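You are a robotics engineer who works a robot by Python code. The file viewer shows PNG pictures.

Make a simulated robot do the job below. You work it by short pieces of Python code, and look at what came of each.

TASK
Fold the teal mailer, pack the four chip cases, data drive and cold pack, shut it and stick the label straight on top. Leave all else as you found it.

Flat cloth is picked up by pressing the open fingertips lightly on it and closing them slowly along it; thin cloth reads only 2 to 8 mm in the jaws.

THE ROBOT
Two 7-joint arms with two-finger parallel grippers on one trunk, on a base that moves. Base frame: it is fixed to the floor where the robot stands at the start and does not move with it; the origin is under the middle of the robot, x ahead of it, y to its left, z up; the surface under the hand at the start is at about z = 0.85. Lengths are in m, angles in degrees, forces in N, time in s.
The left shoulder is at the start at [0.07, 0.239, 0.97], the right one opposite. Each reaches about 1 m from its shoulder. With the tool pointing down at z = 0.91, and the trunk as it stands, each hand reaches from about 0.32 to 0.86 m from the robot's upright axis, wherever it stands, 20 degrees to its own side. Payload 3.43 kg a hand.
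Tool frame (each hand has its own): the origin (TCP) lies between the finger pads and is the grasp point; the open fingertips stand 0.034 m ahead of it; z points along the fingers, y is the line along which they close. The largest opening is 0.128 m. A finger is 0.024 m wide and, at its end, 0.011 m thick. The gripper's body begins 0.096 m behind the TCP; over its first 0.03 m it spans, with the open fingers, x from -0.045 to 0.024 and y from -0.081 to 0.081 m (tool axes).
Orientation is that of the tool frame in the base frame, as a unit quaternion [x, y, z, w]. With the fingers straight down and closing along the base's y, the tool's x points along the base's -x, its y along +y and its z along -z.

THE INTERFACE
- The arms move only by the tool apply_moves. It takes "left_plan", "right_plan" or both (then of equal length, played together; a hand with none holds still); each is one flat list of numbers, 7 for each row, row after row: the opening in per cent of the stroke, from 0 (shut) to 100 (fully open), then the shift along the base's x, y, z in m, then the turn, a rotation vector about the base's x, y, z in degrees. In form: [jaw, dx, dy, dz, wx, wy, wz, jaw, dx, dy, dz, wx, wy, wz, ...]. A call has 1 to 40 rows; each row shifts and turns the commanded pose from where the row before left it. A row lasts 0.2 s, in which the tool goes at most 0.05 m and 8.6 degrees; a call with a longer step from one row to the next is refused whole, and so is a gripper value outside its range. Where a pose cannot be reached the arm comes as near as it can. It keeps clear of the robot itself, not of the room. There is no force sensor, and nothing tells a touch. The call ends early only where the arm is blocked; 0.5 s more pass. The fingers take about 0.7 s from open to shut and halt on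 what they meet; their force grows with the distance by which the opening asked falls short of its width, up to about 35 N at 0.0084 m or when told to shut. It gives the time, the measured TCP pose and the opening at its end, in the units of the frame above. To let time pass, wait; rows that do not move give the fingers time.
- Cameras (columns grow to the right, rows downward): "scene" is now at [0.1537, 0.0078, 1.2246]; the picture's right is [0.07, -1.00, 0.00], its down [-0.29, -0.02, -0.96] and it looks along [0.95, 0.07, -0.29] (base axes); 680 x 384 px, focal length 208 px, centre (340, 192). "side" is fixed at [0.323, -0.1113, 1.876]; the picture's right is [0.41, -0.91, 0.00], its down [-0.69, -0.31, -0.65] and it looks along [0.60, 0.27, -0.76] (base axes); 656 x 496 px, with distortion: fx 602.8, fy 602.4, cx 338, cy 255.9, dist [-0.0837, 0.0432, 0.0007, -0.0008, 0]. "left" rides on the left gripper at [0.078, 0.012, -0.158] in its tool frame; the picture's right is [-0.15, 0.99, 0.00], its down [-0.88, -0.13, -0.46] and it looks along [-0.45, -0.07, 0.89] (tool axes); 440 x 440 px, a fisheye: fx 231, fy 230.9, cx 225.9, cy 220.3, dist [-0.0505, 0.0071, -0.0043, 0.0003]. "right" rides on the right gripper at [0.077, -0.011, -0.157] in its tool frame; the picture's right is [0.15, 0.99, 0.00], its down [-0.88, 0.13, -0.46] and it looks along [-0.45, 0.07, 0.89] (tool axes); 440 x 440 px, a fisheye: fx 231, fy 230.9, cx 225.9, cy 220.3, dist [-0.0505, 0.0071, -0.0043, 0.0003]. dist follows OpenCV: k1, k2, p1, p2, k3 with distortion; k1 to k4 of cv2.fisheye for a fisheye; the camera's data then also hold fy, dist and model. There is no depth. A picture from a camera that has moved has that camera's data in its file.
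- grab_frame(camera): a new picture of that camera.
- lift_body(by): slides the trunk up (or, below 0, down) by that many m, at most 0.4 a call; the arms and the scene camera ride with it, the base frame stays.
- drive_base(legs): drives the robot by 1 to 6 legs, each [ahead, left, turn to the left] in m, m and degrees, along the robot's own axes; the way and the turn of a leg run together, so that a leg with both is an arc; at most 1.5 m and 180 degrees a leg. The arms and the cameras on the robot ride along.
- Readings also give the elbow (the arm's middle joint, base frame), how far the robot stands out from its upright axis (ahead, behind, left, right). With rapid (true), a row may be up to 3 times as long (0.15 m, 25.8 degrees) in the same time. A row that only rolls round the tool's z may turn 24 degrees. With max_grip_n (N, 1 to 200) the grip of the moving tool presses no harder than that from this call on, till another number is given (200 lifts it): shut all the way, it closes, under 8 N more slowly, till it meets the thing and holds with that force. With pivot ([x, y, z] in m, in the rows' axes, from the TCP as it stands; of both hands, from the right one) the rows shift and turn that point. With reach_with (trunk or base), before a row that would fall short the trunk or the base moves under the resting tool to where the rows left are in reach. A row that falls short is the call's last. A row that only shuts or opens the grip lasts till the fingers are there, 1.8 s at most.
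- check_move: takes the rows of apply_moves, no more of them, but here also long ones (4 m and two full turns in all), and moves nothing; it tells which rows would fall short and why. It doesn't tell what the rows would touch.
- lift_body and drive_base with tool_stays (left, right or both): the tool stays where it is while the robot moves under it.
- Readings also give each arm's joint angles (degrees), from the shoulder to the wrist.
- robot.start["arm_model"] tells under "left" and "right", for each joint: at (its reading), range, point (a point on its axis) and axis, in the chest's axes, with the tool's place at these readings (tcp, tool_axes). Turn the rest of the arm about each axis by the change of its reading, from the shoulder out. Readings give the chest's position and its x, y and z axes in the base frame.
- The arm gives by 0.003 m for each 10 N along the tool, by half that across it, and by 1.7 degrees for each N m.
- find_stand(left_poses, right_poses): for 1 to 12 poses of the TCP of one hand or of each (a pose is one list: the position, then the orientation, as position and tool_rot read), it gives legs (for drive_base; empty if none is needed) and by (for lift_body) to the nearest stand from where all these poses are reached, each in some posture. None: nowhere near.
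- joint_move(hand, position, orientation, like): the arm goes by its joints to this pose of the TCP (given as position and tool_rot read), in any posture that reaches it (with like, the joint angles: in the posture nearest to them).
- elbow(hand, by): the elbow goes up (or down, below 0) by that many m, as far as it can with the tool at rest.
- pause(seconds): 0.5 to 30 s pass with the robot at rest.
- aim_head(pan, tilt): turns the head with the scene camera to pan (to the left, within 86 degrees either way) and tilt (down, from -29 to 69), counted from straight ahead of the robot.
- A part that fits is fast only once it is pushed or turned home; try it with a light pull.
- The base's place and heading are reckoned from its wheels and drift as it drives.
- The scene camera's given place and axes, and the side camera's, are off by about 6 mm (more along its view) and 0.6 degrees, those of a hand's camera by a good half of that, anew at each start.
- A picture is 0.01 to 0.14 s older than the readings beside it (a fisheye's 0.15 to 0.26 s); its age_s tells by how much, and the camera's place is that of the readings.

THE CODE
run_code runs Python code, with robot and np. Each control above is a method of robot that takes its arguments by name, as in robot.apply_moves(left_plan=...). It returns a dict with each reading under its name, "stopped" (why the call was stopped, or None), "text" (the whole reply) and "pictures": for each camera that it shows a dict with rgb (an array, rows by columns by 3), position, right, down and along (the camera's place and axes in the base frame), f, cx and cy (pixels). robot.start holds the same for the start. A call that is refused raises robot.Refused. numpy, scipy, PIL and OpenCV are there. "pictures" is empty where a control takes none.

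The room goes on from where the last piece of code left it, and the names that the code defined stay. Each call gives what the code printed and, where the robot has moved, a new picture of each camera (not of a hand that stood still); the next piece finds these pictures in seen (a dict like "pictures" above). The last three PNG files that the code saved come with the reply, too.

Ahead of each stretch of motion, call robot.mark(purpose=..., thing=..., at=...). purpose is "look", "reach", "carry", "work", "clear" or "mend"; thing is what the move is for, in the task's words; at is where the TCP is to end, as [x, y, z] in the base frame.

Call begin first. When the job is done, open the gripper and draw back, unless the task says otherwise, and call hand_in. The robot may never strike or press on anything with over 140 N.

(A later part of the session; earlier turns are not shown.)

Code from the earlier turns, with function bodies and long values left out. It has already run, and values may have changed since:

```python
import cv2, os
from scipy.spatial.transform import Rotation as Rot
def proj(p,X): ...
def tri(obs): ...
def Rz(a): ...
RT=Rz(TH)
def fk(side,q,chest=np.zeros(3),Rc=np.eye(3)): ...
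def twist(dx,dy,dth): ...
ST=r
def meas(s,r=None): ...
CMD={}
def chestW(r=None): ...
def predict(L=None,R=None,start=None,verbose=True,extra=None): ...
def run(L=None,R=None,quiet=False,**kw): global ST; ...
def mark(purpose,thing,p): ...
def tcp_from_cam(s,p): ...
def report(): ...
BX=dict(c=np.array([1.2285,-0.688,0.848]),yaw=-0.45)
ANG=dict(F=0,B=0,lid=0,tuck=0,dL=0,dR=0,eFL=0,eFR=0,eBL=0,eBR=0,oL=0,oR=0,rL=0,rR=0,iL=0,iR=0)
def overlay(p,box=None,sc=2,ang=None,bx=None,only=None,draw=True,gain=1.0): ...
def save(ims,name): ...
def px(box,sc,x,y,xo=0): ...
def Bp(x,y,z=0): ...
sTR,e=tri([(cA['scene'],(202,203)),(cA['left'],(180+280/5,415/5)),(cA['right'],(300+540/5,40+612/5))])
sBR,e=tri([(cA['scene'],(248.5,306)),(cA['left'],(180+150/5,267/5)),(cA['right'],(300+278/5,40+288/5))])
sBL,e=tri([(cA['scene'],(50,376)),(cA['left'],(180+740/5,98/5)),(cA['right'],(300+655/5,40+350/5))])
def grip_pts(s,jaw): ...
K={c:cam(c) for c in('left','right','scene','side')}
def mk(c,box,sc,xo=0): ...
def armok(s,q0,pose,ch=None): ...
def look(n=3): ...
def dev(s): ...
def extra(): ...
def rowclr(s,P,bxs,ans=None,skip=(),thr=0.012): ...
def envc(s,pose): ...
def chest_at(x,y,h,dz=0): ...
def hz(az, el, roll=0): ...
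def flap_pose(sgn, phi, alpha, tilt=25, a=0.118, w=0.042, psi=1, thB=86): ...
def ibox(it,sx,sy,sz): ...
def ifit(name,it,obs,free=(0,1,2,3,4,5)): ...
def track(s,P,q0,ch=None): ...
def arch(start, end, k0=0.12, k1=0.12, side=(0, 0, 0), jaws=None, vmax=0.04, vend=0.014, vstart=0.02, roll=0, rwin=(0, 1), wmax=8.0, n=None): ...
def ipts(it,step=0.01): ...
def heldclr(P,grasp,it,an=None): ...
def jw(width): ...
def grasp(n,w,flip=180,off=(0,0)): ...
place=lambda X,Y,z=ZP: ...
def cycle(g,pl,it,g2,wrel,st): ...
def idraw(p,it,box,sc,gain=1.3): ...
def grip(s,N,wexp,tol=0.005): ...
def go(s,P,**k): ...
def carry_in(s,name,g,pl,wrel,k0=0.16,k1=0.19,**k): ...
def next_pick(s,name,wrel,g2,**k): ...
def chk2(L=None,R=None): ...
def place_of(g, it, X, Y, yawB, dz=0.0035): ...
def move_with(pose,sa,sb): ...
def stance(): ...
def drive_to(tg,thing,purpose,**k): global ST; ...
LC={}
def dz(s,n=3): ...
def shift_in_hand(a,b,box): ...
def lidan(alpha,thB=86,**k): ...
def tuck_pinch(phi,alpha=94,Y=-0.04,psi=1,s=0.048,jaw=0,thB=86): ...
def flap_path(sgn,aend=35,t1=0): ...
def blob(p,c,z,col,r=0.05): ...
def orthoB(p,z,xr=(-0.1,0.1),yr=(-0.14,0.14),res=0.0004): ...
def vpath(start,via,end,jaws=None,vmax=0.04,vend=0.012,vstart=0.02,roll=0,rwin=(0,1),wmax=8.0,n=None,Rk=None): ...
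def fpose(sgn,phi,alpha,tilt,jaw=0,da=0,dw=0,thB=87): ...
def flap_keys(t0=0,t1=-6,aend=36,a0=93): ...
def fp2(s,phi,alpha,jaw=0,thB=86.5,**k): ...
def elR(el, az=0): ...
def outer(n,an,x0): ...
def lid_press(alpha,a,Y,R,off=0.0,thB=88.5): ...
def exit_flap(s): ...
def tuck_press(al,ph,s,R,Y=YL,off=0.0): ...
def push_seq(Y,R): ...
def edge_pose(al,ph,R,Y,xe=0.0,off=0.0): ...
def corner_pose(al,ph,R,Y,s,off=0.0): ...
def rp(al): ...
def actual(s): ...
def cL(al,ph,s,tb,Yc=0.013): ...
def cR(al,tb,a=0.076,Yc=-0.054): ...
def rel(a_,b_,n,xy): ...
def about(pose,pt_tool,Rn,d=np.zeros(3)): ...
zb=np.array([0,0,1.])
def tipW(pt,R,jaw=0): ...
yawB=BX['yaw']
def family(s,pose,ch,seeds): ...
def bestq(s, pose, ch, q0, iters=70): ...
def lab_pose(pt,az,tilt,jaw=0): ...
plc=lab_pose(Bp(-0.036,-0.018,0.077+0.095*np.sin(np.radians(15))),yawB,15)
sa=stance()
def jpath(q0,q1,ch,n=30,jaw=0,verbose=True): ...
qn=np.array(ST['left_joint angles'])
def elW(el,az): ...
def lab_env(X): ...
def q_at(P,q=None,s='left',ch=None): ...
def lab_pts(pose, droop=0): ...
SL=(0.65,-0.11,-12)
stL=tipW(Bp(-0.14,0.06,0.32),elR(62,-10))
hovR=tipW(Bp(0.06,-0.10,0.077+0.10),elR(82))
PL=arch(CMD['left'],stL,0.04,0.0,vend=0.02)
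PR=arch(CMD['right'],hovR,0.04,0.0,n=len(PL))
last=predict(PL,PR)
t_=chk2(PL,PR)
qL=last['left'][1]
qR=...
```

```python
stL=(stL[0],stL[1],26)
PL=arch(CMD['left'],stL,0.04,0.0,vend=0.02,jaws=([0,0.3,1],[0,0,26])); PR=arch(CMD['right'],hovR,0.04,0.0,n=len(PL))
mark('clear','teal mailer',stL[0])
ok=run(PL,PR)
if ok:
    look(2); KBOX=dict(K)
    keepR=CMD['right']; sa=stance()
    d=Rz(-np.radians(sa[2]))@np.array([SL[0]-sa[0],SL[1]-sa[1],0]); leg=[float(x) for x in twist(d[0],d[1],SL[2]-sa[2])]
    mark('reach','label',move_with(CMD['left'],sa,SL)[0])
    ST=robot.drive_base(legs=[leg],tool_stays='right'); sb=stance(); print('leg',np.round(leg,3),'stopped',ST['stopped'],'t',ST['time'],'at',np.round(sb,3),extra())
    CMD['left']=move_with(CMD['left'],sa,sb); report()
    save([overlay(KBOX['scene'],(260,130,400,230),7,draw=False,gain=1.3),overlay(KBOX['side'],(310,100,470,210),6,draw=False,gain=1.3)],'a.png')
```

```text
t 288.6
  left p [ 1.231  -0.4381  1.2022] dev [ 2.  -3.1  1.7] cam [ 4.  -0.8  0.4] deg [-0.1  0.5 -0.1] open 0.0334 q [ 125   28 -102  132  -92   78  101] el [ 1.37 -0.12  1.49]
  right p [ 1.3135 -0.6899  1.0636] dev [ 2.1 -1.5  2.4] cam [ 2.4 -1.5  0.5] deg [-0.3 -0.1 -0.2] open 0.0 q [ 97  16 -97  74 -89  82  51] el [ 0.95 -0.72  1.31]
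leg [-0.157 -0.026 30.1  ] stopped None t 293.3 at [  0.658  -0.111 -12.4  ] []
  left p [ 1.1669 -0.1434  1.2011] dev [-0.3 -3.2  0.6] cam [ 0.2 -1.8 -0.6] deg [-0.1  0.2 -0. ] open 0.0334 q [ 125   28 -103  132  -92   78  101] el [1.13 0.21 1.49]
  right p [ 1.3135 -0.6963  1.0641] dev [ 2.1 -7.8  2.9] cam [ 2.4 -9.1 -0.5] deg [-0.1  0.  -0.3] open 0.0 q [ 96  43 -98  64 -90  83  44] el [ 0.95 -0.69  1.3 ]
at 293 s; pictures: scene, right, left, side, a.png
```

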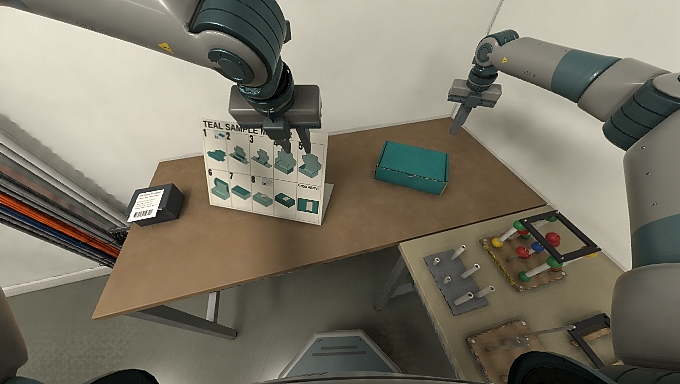

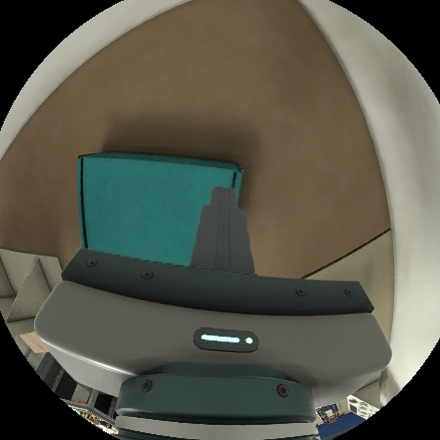

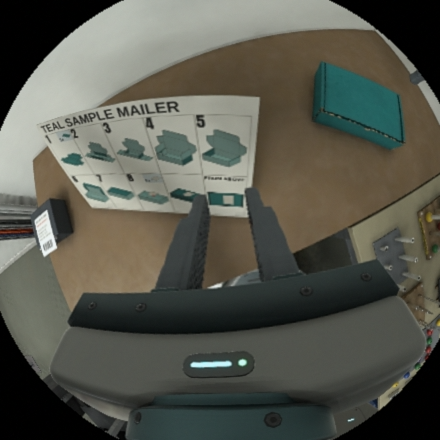

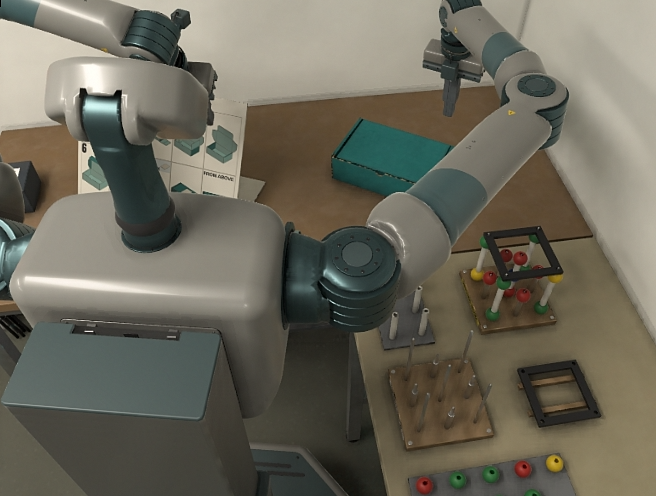

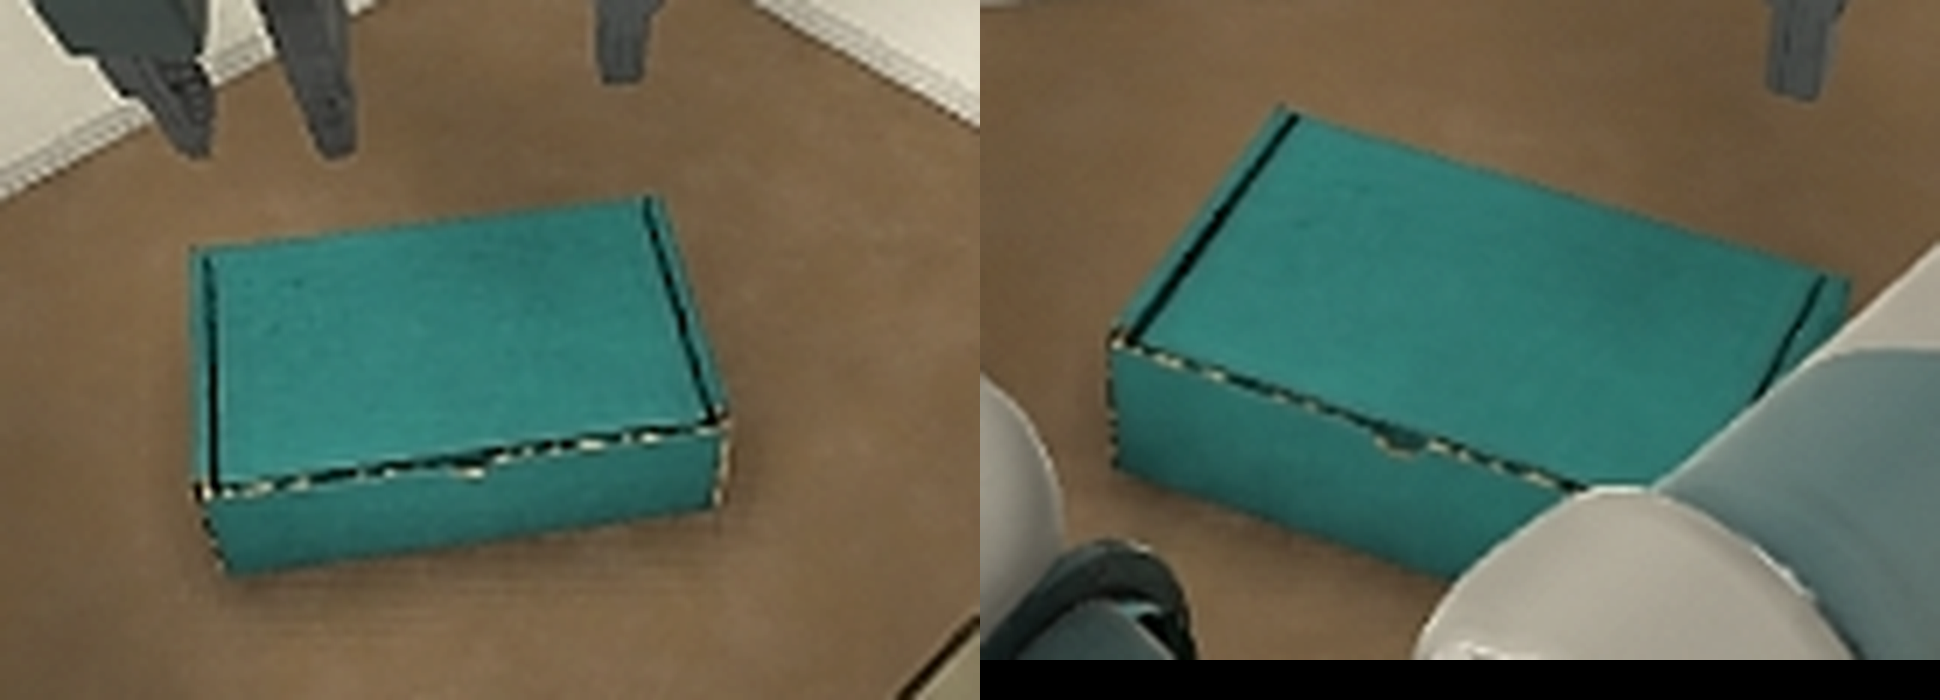

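```python
CMD['right']=(CMD['right'][0]+dev('right')-np.array([0.0022,-0.0015,0.0015]),CMD['right'][1],0)
look(4); KL1=dict(K)
def marks(p,box,sc,pts,gain=1.2):
    im=overlay(p,box,sc,draw=False,gain=gain)
    for X in pts:
        uv=(proj(p,np.asarray(X))+0.5-box[:2])*sc-0.5; cv2.circle(im,tuple(np.round(uv).astype(int)),3,(255,0,0),-1)
    return im
LP=[v for k,v in LC.items() if k!='BL']; SG=[sBR,sBL,sTR,sTR+sBL-sBR]
save([marks(K['scene'],(115,170,200,235),12,LP),marks(K['left'],(20,185,90,270),9,LP)],'a.png')
save([marks(K['scene'],(185,100,345,235),6,SG),marks(K['left'],(25,85,275,230),4,SG)],'b.png')
onl=['lid','F']
save([overlay(K['scene'],(360,130,460,205),9,only=onl,gain=1.3),overlay(K['right'],(60,130,260,270),5,only=onl,gain=1.3)],'c.png')
```

```text
at 293 s; pictures: a.png, b.png, c.png
```

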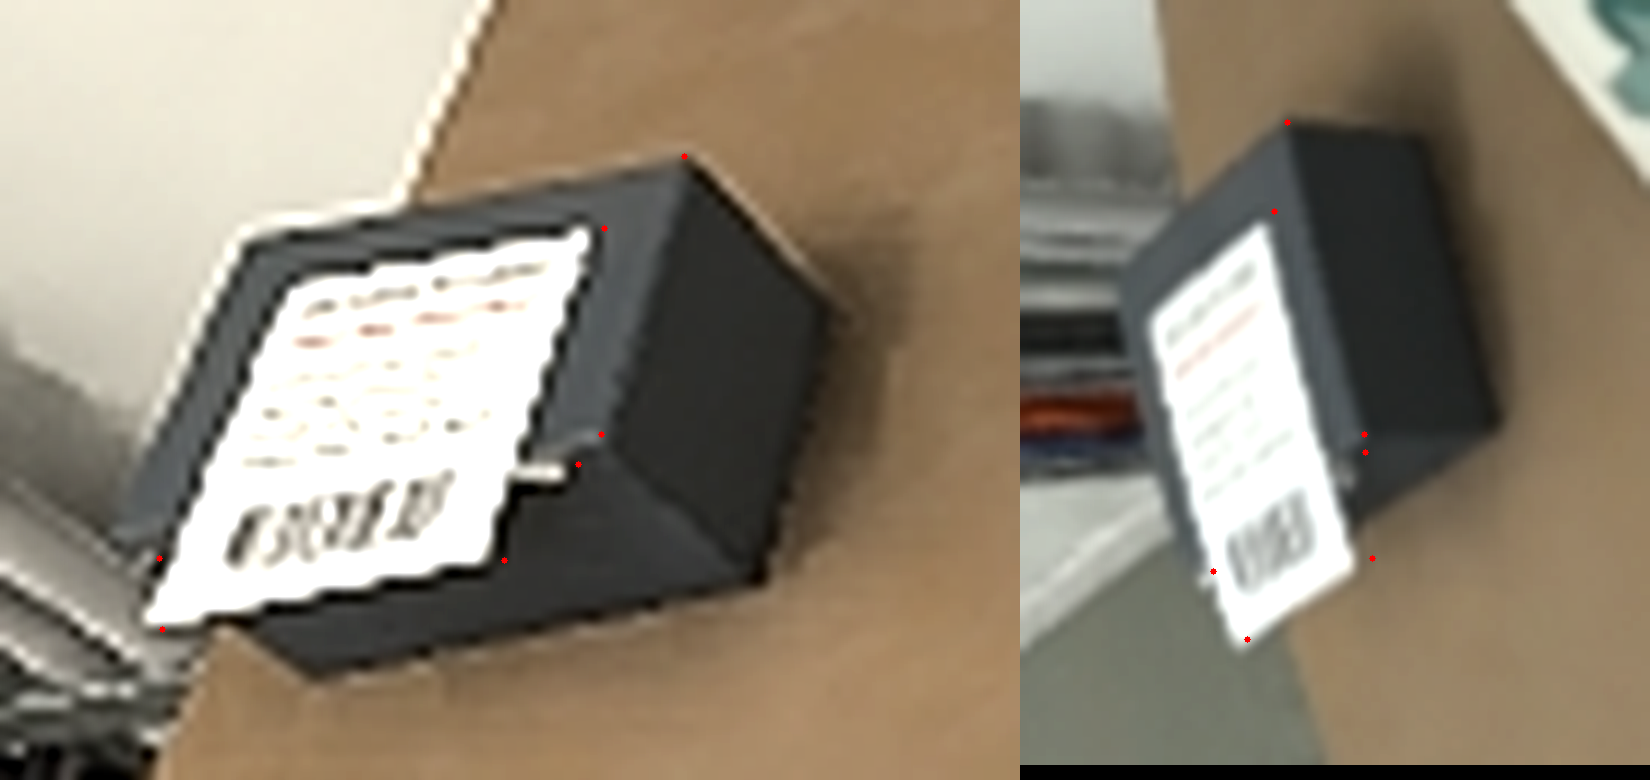

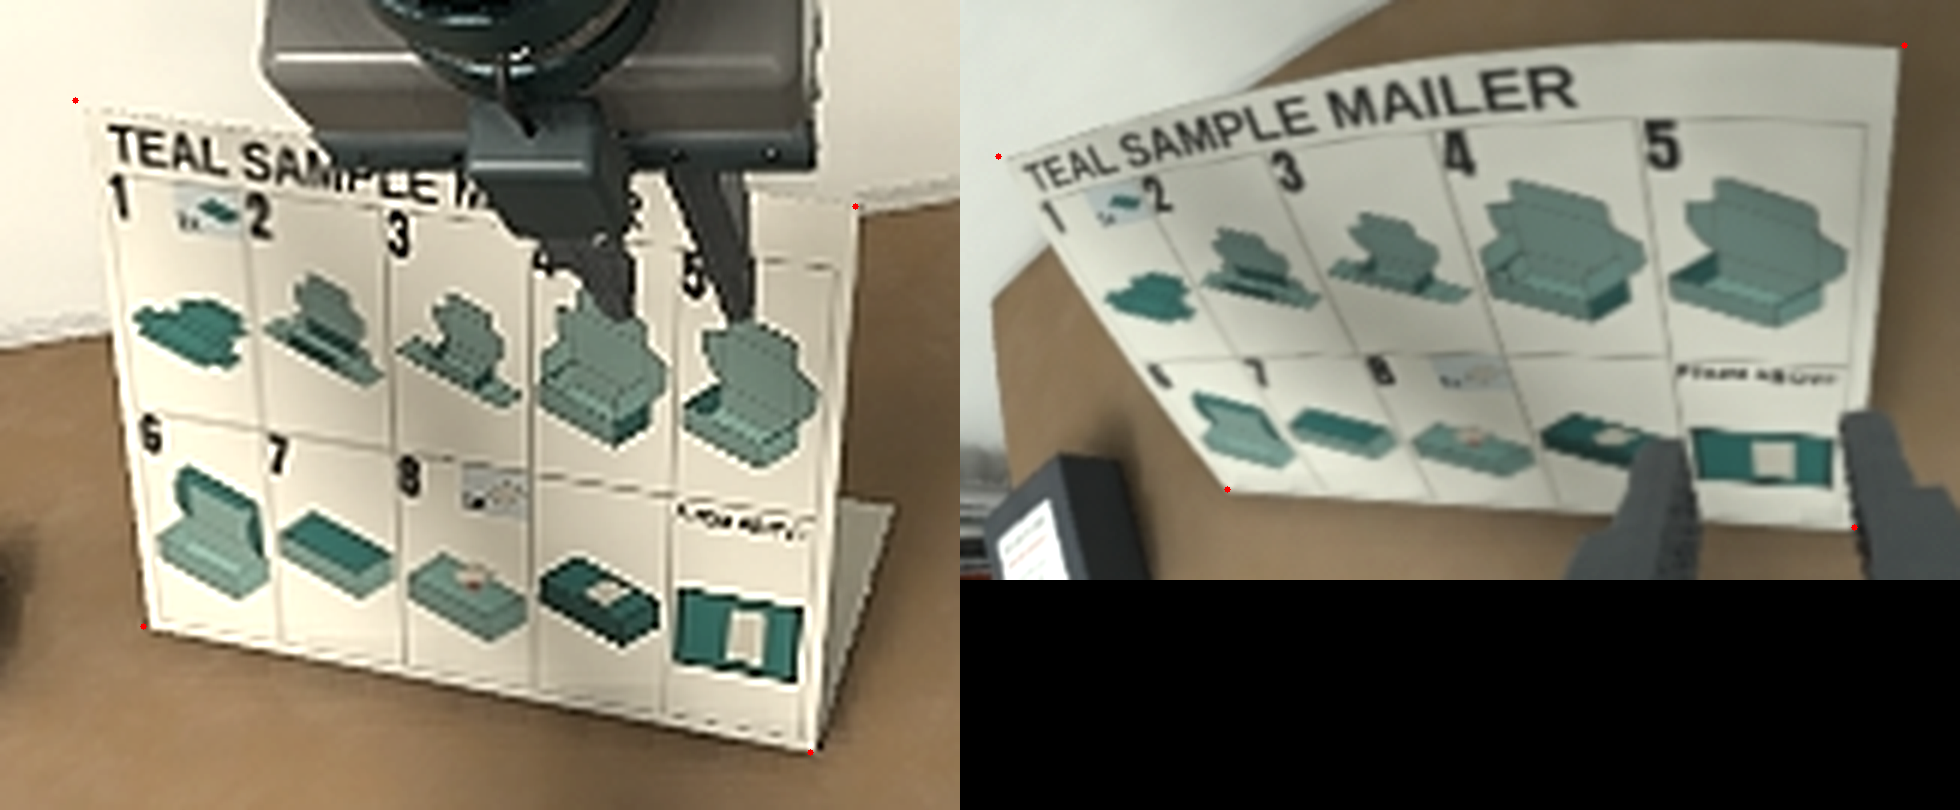

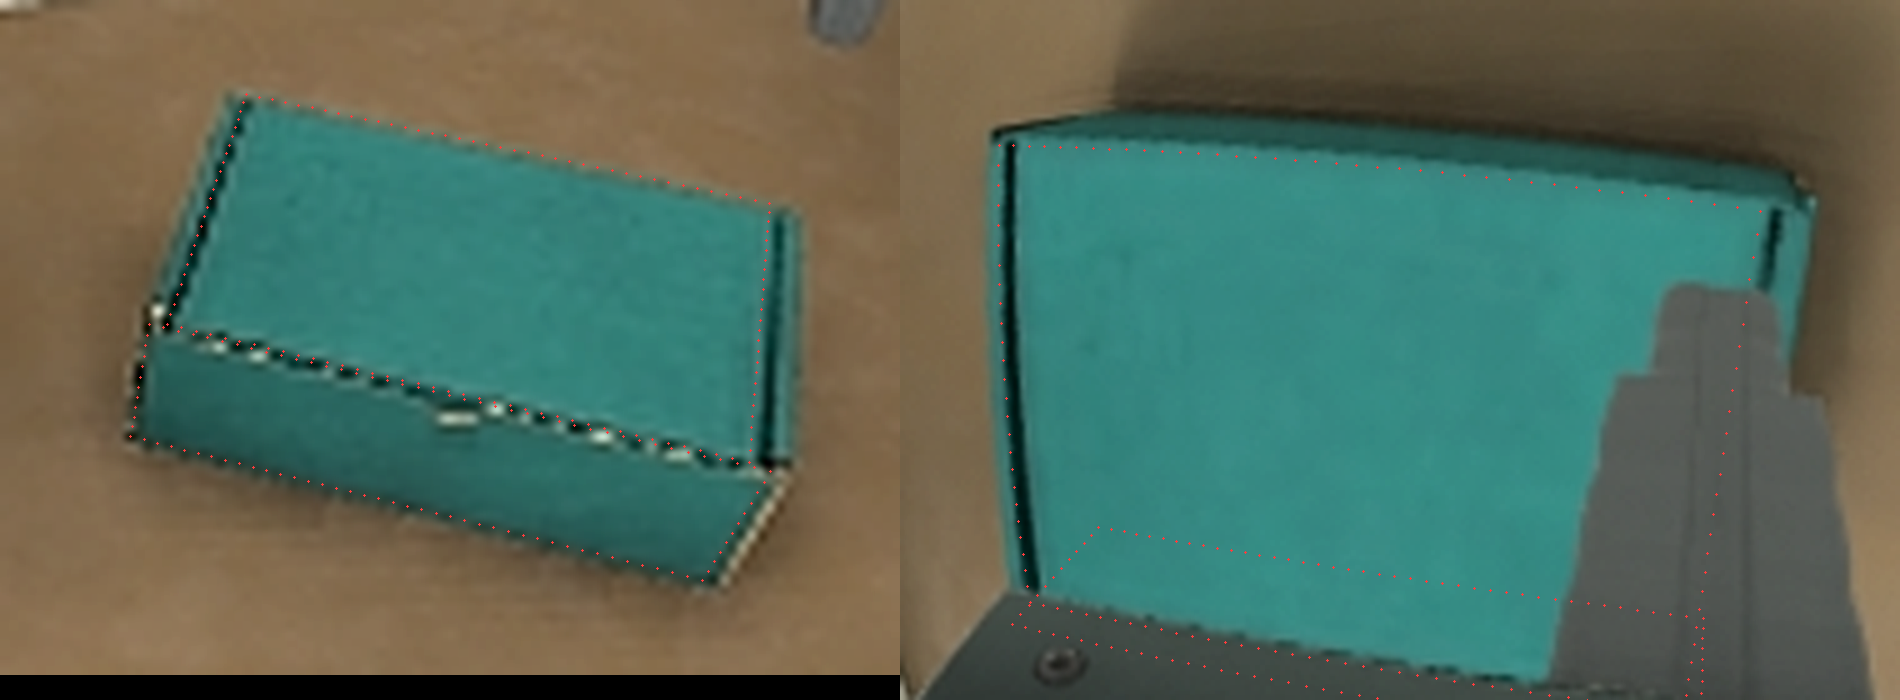

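```python
chN=chestW(); q0=np.array(ST['left_joint angles'])
preL=tipW((1.215,0.365,0.95),hz(0,11,0),26)
F_=[o for o in family('left',preL,chN,[[50,90,-110,120,-60,-70,55]]) if o[4]>8 and o[0][5]<0]
for o in F_[:9]: print(np.round(o[0]),o[1].round(2),jpath(q0,o[0],chN,30,26)[0])
o=min(F_,key=lambda o:abs(o[0][0]-68)); qlike=o[0]
r_,T_=jpath(q0,qlike,chN,12,26); print(np.round(qlike),r_); print(T_.round(3))
print(envc('left',preL), min(v.min() for v in [(np.vstack([v@preL[1].T+preL[0] for v in grip_pts('left',26).values()]))[:,2]]))
```

```text
[  74.  100. -136.  126.  -61.  -60.   48.] [0.82 0.53 1.26] {'sign': (0.065, 21), 'zmin': (0.907, 30), 'chest': (0.222, 0), 'dev': 0.108, 'sink': 0.0, 'len': 0.67}
[  70.   99. -132.  126.  -61.  -62.   49.] [0.82 0.53 1.27] {'sign': (0.063, 20), 'zmin': (0.907, 30), 'chest': (0.222, 0), 'dev': 0.111, 'sink': 0.0, 'len': 0.67}
[  65.   98. -128.  126.  -61.  -62.   50.] [0.83 0.53 1.27] {'sign': (0.061, 21), 'zmin': (0.907, 30), 'chest': (0.222, 0), 'dev': 0.113, 'sink': 0.0, 'len': 0.68}
[  61.   98. -124.  126.  -61.  -63.   50.] [0.83 0.53 1.27] {'sign': (0.06, 21), 'zmin': (0.907, 29), 'chest': (0.222, 0), 'dev': 0.115, 'sink': 0.0, 'len': 0.69}
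[  56.   98. -120.  126.  -61.  -64.   51.] [0.84 0.53 1.27] {'sign': (0.059, 21), 'zmin': (0.906, 29), 'chest': (0.222, 0), 'dev': 0.117, 'sink': 0.001, 'len': 0.69}
[  52.   97. -116.  126.  -61.  -65.   51.] [0.84 0.53 1.28] {'sign': (0.058, 21), 'zmin': (0.905, 29), 'chest': (0.222, 0), 'dev': 0.119, 'sink': 0.002, 'len': 0.7}
[  47.   97. -113.  126.  -61.  -65.   51.] [0.85 0.53 1.28] {'sign': (0.057, 21), 'zmin': (0.904, 29), 'chest': (0.222, 0), 'dev': 0.121, 'sink': 0.003, 'len': 0.71}
[  43.   97. -109.  126.  -61.  -66.   52.] [0.85 0.53 1.28] {'sign': (0.057, 21), 'zmin': (0.902, 28), 'chest': (0.222, 0), 'dev': 0.123, 'sink': 0.004, 'len': 0.71}
[  39.   97. -105.  126.  -61.  -67.   52.] [0.85 0.53 1.28] {'sign': (0.056, 21), 'zmin': (0.901, 28), 'chest': (0.222, 0), 'dev': 0.124, 'sink': 0.005, 'len': 0.72}
[  70.   99. -132.  126.  -61.  -62.   49.] {'sign': (0.063, 8), 'zmin': (0.907, 12), 'chest': (0.222, 0), 'dev': 0.11, 'sink': 0.0, 'len': 0.67}
[[ 1.163 -0.143  1.205]
 [ 1.156 -0.144  1.164]
 [ 1.149 -0.145  1.134]
 [ 1.147 -0.144  1.113]
 [ 1.154 -0.138  1.099]
 [ 1.169 -0.124  1.087]
 [ 1.191 -0.096  1.074]
 [ 1.216 -0.054  1.057]
 [ 1.238  0.005  1.036]
 [ 1.25   0.079  1.011]
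 [ 1.248  0.168  0.986]
 [ 1.226  0.265  0.966]
 [ 1.182  0.365  0.956]]
{} 0.907072893741062
at 293 s; pictures: none, as the robot has not moved
```

```python
best=None
for tp,el in [((1.215,0.365,0.95),11),((1.20,0.375,0.955),11),((1.215,0.375,0.965),9)]:
    ps=tipW(tp,hz(0,el,0),26); F_=[o for o in family('left',ps,chN,[[50,90,-110,120,-60,-70,55]]) if o[4]>8 and o[0][5]<0]
    o=min(F_,key=lambda o:abs(o[0][0]-70)); r_=jpath(q0,o[0],chN,30,26)[0]; print(tp,np.round(o[0]),r_)
    if best is None or r_['sign'][0]>best[0]: best=(r_['sign'][0],ps,o[0])
_,preL,qlike=best
mark('reach','label',preL[0])
try:
    ST=robot.joint_move(hand='left',position=[float(x) for x in RT@preL[0]],orientation=[float(x) for x in Rot.from_matrix(RT@preL[1]).as_quat()],like=[float(x) for x in qlike])
    CMD['left']=preL; print(ST['stopped'],ST['time'],extra()); report()
except robot.Refused as e: print('REFUSED',e)
```

```text
(1.215, 0.365, 0.95) [  70.   99. -132.  126.  -61.  -62.   49.] {'sign': (0.063, 20), 'zmin': (0.907, 30), 'chest': (0.222, 0), 'dev': 0.111, 'sink': 0.0, 'len': 0.67}
(1.2, 0.375, 0.955) [  69.  102. -132.  127.  -64.  -60.   50.] {'sign': (0.07, 20), 'zmin': (0.912, 29), 'chest': (0.222, 0), 'dev': 0.112, 'sink': 0.0, 'len': 0.68}
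(1.215, 0.375, 0.965) [  70.  101. -131.  126.  -64.  -61.   51.] {'sign': (0.065, 20), 'zmin': (0.917, 30), 'chest': (0.222, 0), 'dev': 0.112, 'sink': 0.0, 'len': 0.67}
None 298.5 []
  left p [1.166  0.3756 0.9611] dev [-0.6  0.6 -0.4] cam [-1.1 -0.2 -0.4] deg [-0.1  0.  -0.1] open 0.0334 q [  64  102 -127  128  -64  -62   51] el [0.81 0.53 1.28]
  right p [ 1.3147 -0.6942  1.0641] dev [3.3 1.2 3.2] cam [2.2 0.5 2. ] deg [-0.2 -0.  -0.4] open 0.0 q [ 96  42 -98  64 -90  83  43] el [ 0.95 -0.69  1.3 ]
at 298 s; pictures: scene, left, side
```

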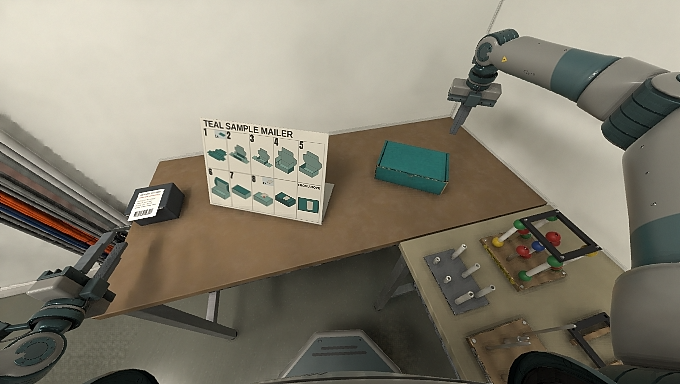

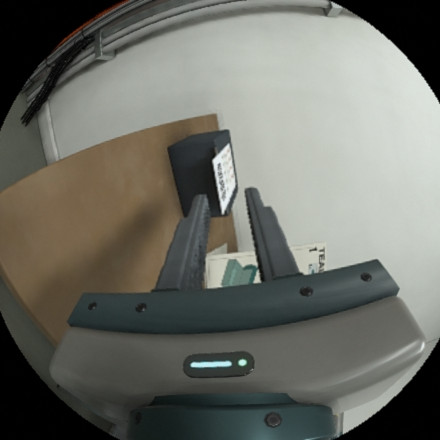

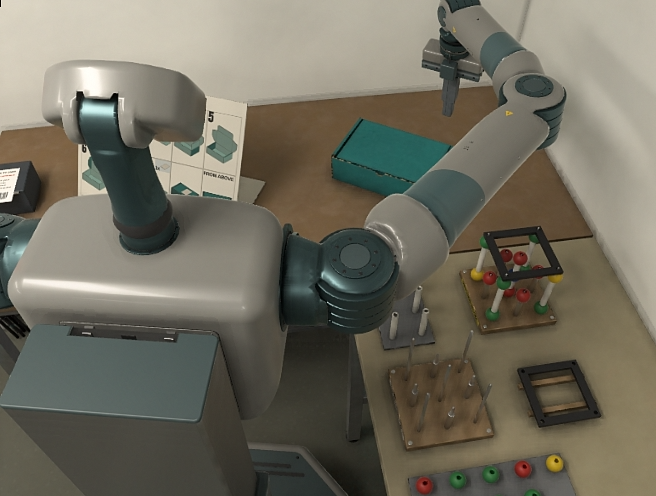

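```python
look(5); KL2=dict(K)
save([overlay(K['left'],(180,120,260,225),10,draw=False,gain=1.1),overlay(K['scene'],(120,180,175,230),18,draw=False,gain=0.85)],'a.png')
save([overlay(K['side'],(0,150,50,225),13,draw=False,gain=0.9),overlay(KL1['left'],(25,200,70,265),15,draw=False,gain=0.9)],'b.png')
```

```text
at 298 s; pictures: a.png, b.png
```

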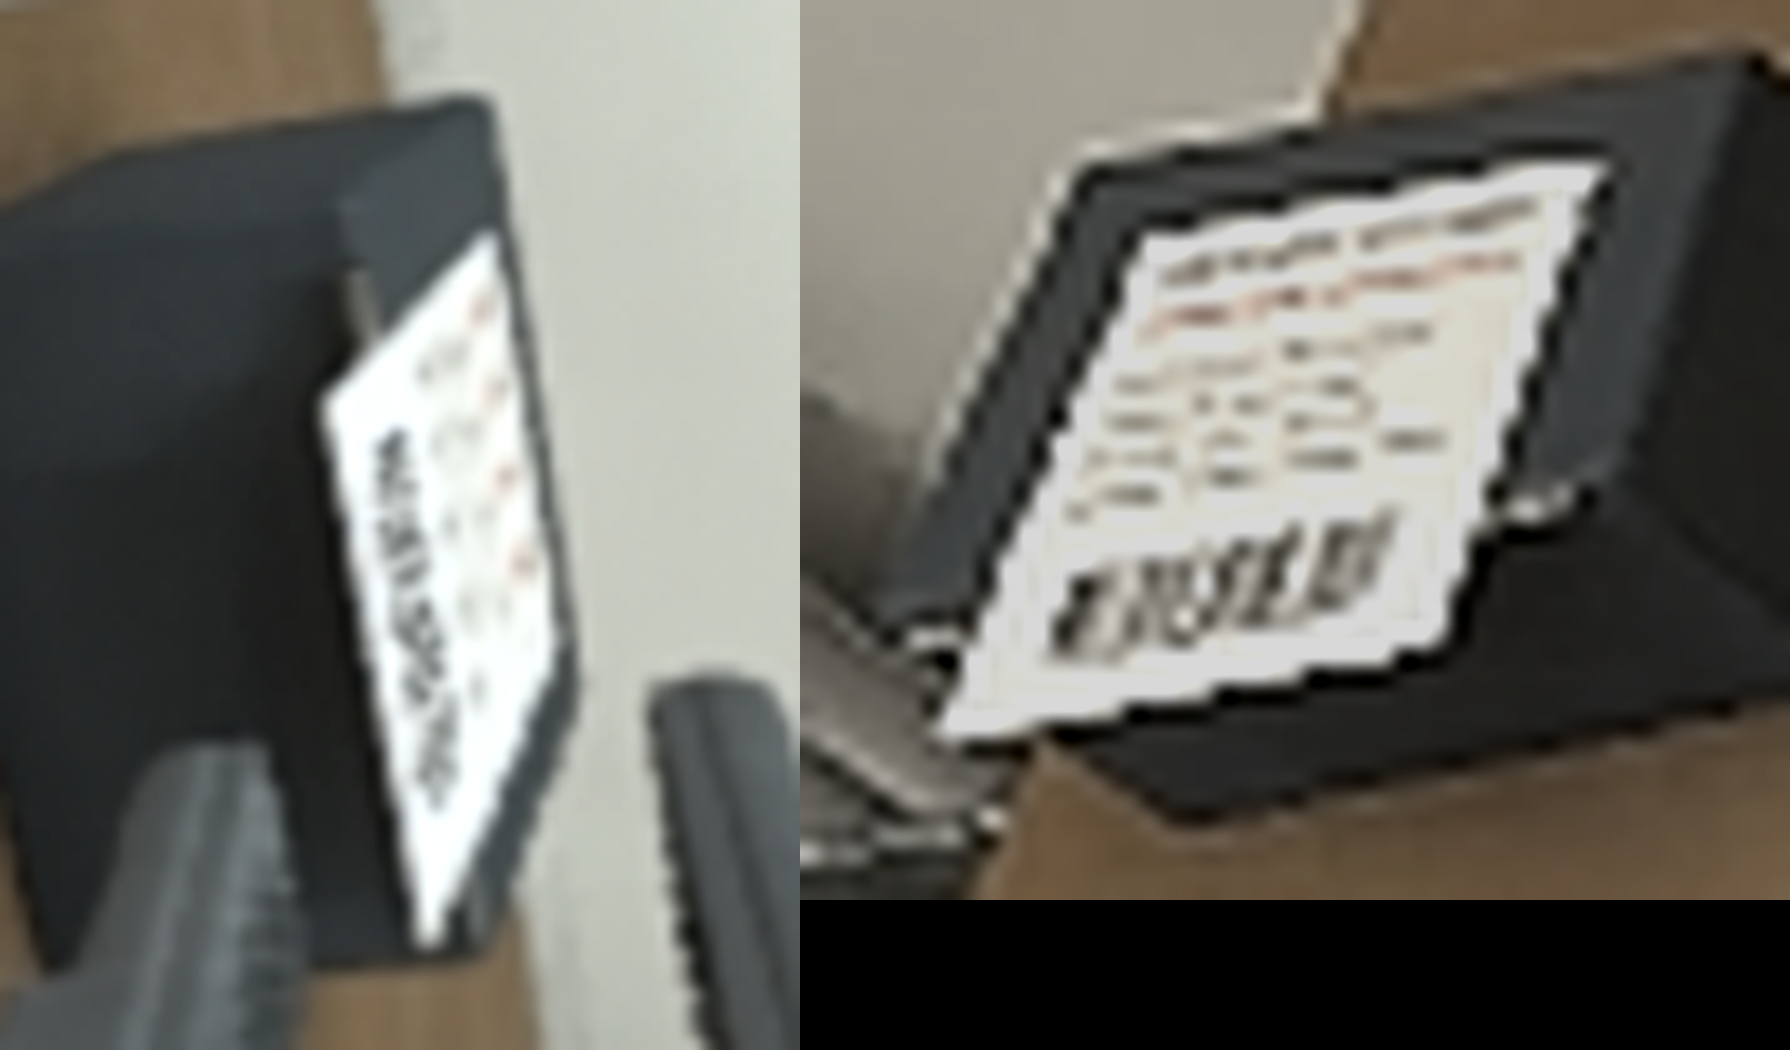

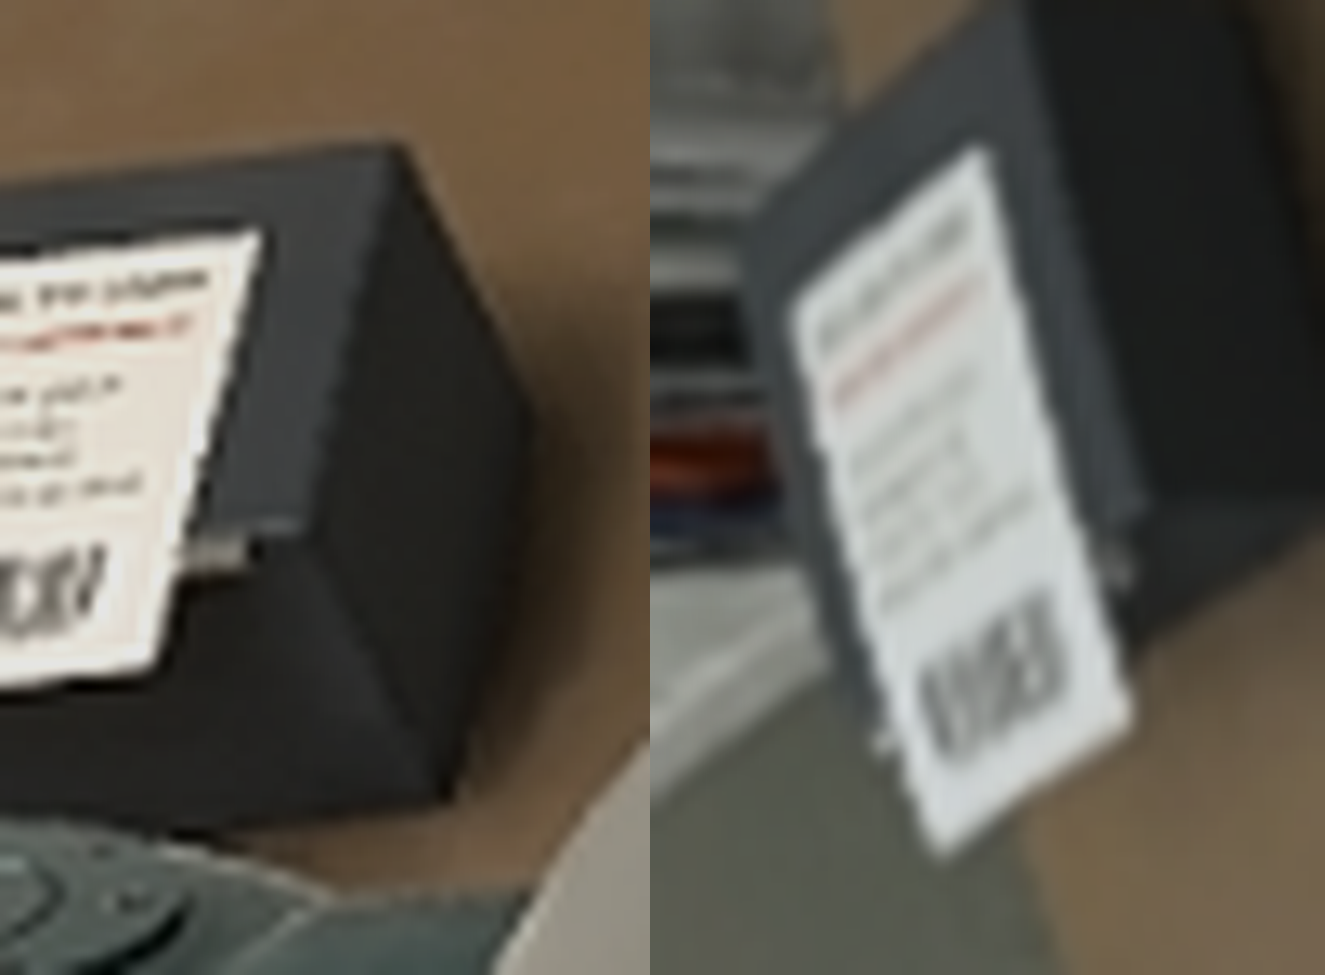

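```python
o1=mk('left',(180,120,260,225),10); o2=mk('scene',(120,180,175,230),18,800); o3=mk('side',(0,150,50,225),13); o4=lambda x,y:(KL1['left'],px((25,200,70,265),15,x,y,650))
obs=dict(FL=[o1(322,402),o2(936,738),o4(940,860)],FR=[o1(424,955),o2(1440,645),o3(155,672),o4(1133,712)],BL=[o1(494,230),o2(1145,240),o4(790,305)],BR=[o1(560,650),o2(1612,162),o3(262,230),o4(982,145)],
  barL=[o1(352,270),o2(905,637),o4(876,745)],barR=[o1(472,930),o2(1568,500),o3(245,553),o4(1125,575)],dFL=[o1(338,205),o2(870,622)],dFR=[o2(1612,470),o3(300,528),o4(1148,505)])
LC2={}
for k,v in obs.items():
    X,r=tri(v); LC2[k]=X; print(k,X.round(4),r, '| without side',tri([o for o in v if o[0] is not K['side']])[0].round(4))
print('width',np.linalg.norm(LC2['FL']-LC2['FR']).round(4),np.linalg.norm(LC2['BL']-LC2['BR']).round(4),'len',np.linalg.norm(LC2['FL']-LC2['BL']).round(4),np.linalg.norm(LC2['FR']-LC2['BR']).round(4))
ax_=(LC2['BL']+LC2['BR']-LC2['FL']-LC2['FR']); print('axis az',np.degrees(np.arctan2(ax_[1],ax_[0])).round(1),'slope',np.degrees(np.arctan2(ax_[2],ax_[0])).round(1))
w_=LC2['FL']-LC2['FR']+LC2['BL']-LC2['BR']; print('edge az',np.degrees(np.arctan2(-w_[0],w_[1])).round(1))
# the finger tips as the left camera sees them, against the model
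pm,Rm=meas('left'); o_=ST['left_opening']/2
for sg in (-1,1):
    X=pm+Rm@[0.012,sg*o_,0.034]; print(sg,((proj(K['left'],X)+0.5-np.array([180,120]))*10).round(0))
```

```text
FL [1.2815 0.3973 0.9235] [0.0008, 0.0011, 0.0009] | without side [1.2815 0.3973 0.9235]
FR [1.2836 0.3216 0.9225] [0.0013, 0.0011, 0.0019, 0.002] | without side [1.284  0.3214 0.9231]
BL [1.3961 0.4002 0.9244] [0.0007, 0.0013, 0.0006] | without side [1.3961 0.4002 0.9244]
BR [1.3968 0.3233 0.9242] [0.0014, 0.0027, 0.0003, 0.0011] | without side [1.3968 0.3232 0.9241]
barL [1.3076 0.4099 0.9229] [0.0005, 0.0006, 0.0005] | without side [1.3076 0.4099 0.9229]
barR [1.3095 0.3106 0.9234] [0.0016, 0.0032, 0.0007, 0.0026] | without side [1.3096 0.3107 0.9236]
dFL [1.3132 0.4183 0.9215] [0.0, 0.0] | without side [1.3132 0.4183 0.9215]
dFR [1.3177 0.3036 0.9205] [0.0001, 0.0006, 0.0006] | without side [1.3178 0.3038 0.9207]
width 0.0757 0.077 len 0.1146 0.1132
axis az 1.2 slope 0.6
edge az 1.0
-1 [262. 731.]
1 [642. 675.]
at 298 s; pictures: none, as the robot has not moved
```

```python
RK=hz(1.0,7,0); tipK=np.array([1.3015,0.3598,0.924])
pick=tipW(tipK+np.array([0.0007,0,0.0004]),RK,26)
P=arch(CMD['left'],pick,np.array([0.02,-0.004,-0.008]),-RK[:,2]*0.05,vmax=0.03,vend=0.008,vstart=0.015,rwin=(0,0.7))
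for ps in P:
    g=np.vstack([v@ps[1].T+ps[0] for v in grip_pts('left',26).values()]); print((ps[0]+ps[1][:,2]*0.034).round(4),round(g[:,2].min(),3))
predict(P,None); t_=chk2(P,None); print(t_)
if 'every row' in t_:
    mark('reach','label',pick[0]); go('left',P); print(dev('left'))
    look(4); KL3=dict(K)
    LP=[LC2[k] for k in ('FL','FR','BL','BR','barL','barR')]
    save([marks(K['left'],(160,70,290,260),5,LP,1.1),marks(K['scene'],(105,175,185,245),12,LP,0.9)],'a.png')
    save([marks(K['side'],(0,150,50,225),10,LP,0.9)],'b.png')
```

```text
[1.2147 0.3716 0.9489] 0.903
[1.2365 0.3661 0.94  ] 0.89
[1.2599 0.3617 0.9322] 0.88
[1.2805 0.3599 0.9275] 0.875
[1.2938 0.3597 0.9255] 0.873
[1.3022 0.3598 0.9244] 0.872
rows 6 close: {'lbody:table': (0.022, 5)}
  left q [  67.   86. -127.  115.  -56.  -66.   53.] elbow [0.911 0.514 1.229] ikerr 0.0
every row is in reach
t 300.1
  left p [1.2687 0.3591 0.928 ] dev [ 0.3 -0.2 -0.5] cam [-0.7 -0.2 -2. ] deg [-0.1  0.4 -0. ] open 0.0334 q [  64   86 -124  115  -56  -66   52] el [0.91 0.52 1.23]
  right p [ 1.3147 -0.6942  1.0641] dev [3.3 1.2 3.2] cam [2.2 0.4 2.1] deg [-0.2 -0.  -0.4] open 0.0 q [ 96  42 -98  64 -90  83  44] el [ 0.94 -0.69  1.31]
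[-0.0002 -0.0002 -0.0013]
at 300 s; pictures: scene, left, side, a.png, b.png
```

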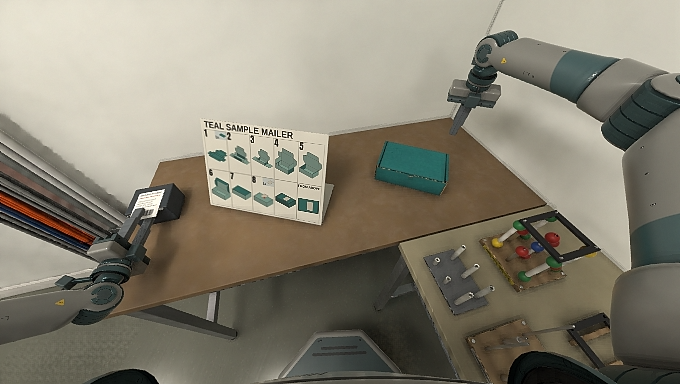

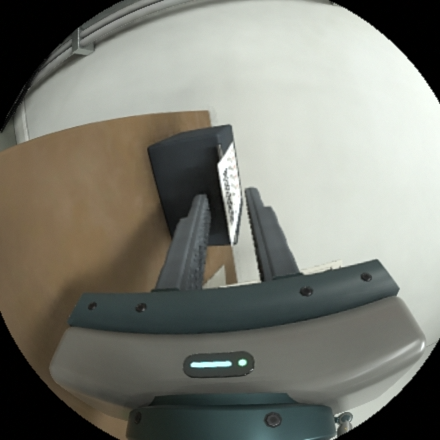

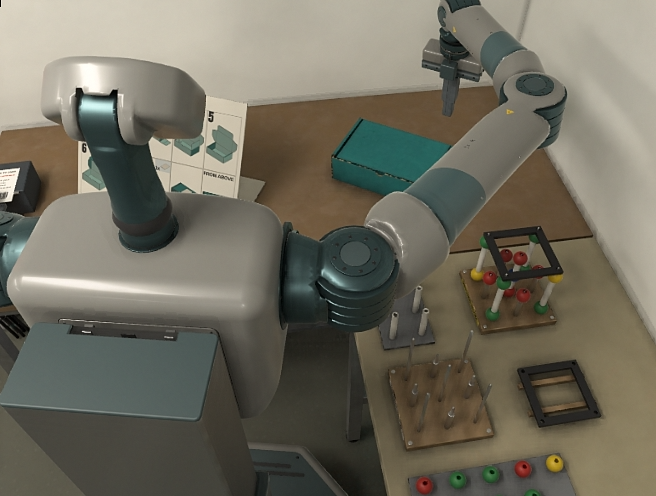

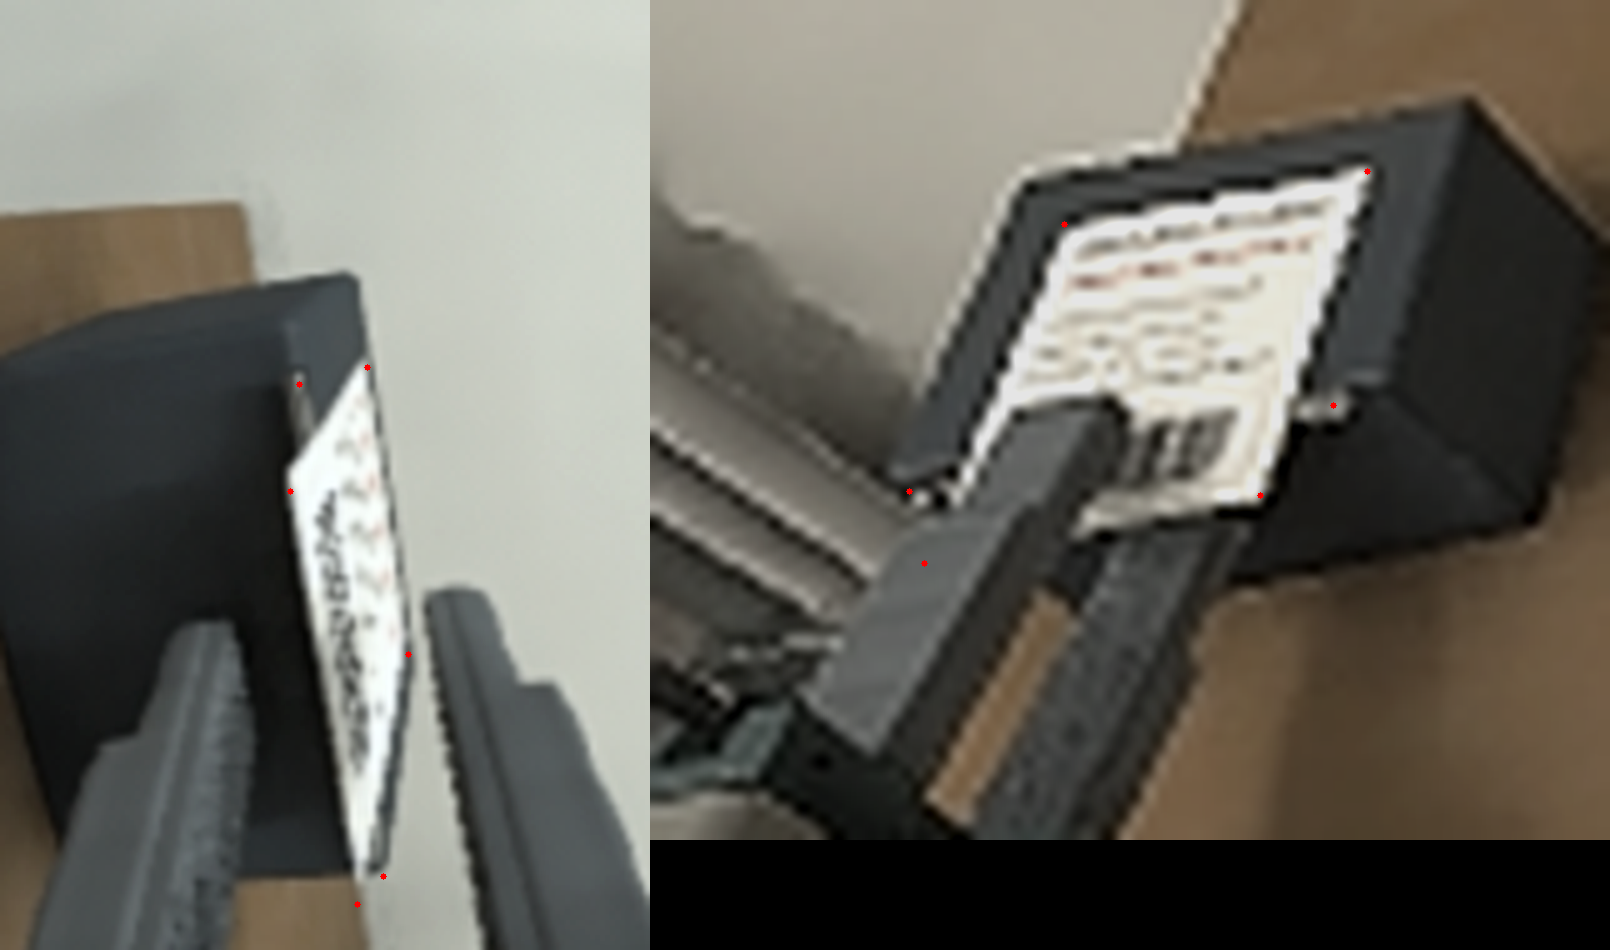

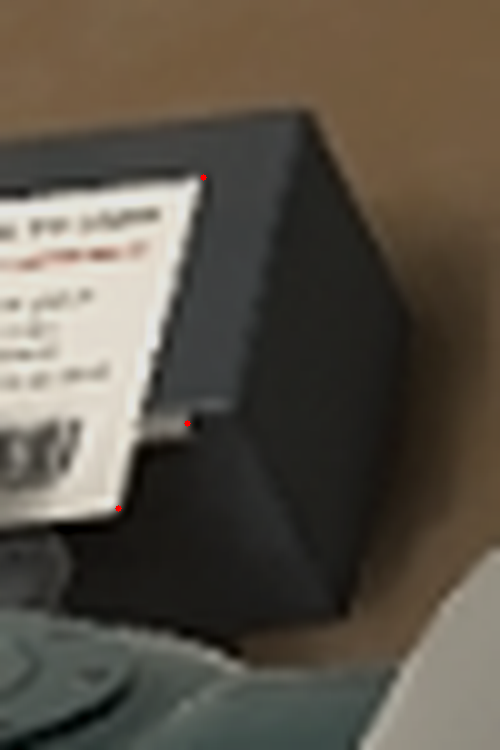

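```python
o5=mk('left',(160,70,290,260),5)
pm,Rm=tcp_from_cam('left',K['left'])
for k,o_ in dict(FL=o5(289,470),FR=o5(361,882),BL=o5(366,357),BR=o5(411,637),barL=o5(297,377),barR=o5(380,862)).items():
    X,r=tri([o for o in obs[k] if o[0] is not KL2['side']]+[o_]); X2,r2=tri([obs[k][1],o_]); print(k,X.round(4),r,'tool',(Rm.T@(X-pm)).round(4),'| scene+left',(Rm.T@(X2-pm)).round(4))
save([overlay(K['left'],(190,130,280,255),8,draw=False,gain=1.3)],'a.png')
```

```text
FL [1.2821 0.3984 0.9232] [0.0007, 0.0015, 0.0014, 0.002] tool [ 0.0377 -0.0004  0.0117] | scene+left [ 0.0384 -0.001   0.0141]
FR [1.285  0.3226 0.9227] [0.0017, 0.0023, 0.0005, 0.0025] tool [-0.0383 -0.0001  0.0134] | scene+left [-0.0373 -0.0011  0.014 ]
BL [1.3966 0.4012 0.924 ] [0.0012, 0.0016, 0.0003, 0.0016] tool [0.0387 0.0148 0.1253] | scene+left [0.0393 0.014  0.1256]
BR [1.3978 0.3246 0.9239] [0.0014, 0.0036, 0.0006, 0.0031] tool [-0.0379  0.0152  0.1252] | scene+left [-0.0375  0.0141  0.1268]
barL [1.3078 0.4104 0.9226] [0.0008, 0.0005, 0.0006, 0.0008] tool [0.0492 0.0022 0.0375] | scene+left [0.0497 0.0019 0.0375]
barR [1.3103 0.3116 0.923 ] [0.0008, 0.0036, 0.0028, 0.0016] tool [-0.0496  0.0034  0.0384] | scene+left [-0.0509  0.0021  0.0418]
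at 300 s; pictures: a.png
```

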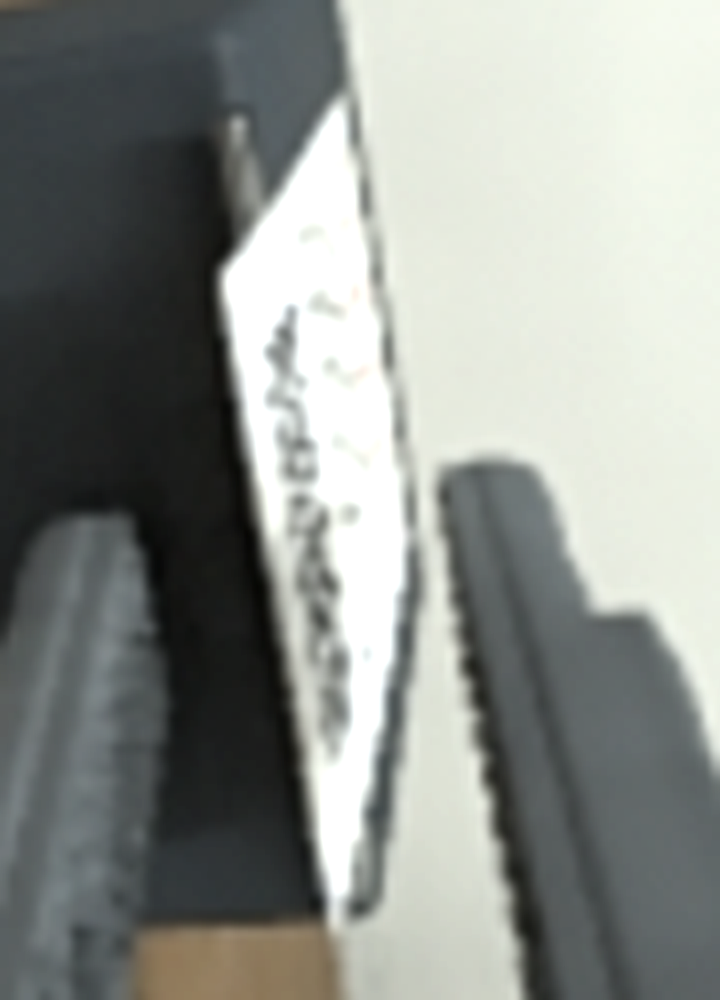

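```python
pg=CMD['left'][0]-RK[:,2]*0.002+zb*0.0012
mark('reach','label',pg)
run([(pg,RK,14),(pg,RK,0),(pg,RK,0)],None,max_grip_n=200); print(dev('left'),ST['left_opening'],extra())
look(4); KL4=dict(K)
save([marks(K['left'],(160,70,290,260),5,LP,1.1),marks(K['scene'],(105,175,185,245),12,LP,0.9)],'a.png')
save([marks(K['side'],(0,150,50,225),10,LP,0.9)],'b.png')
```

```text
t 300.9
  left p [1.2679 0.3584 0.9317] dev [ 1.4 -0.8  1.7] cam [ 0.6 -2.4 -0.6] deg [ 0.  -0.4 -0. ] open 0.0002 q [  64   86 -124  115  -57  -67   53] el [0.91 0.52 1.23]
  right p [ 1.3145 -0.6944  1.0641] dev [3.  1.  3.2] cam [2.  0.2 2.1] deg [-0.2 -0.  -0.4] open 0.0 q [ 96  42 -98  64 -90  83  44] el [ 0.95 -0.69  1.3 ]
[ 0.001  -0.0016  0.0006] 0.0002 []
at 301 s; pictures: scene, left, side, a.png, b.png
```

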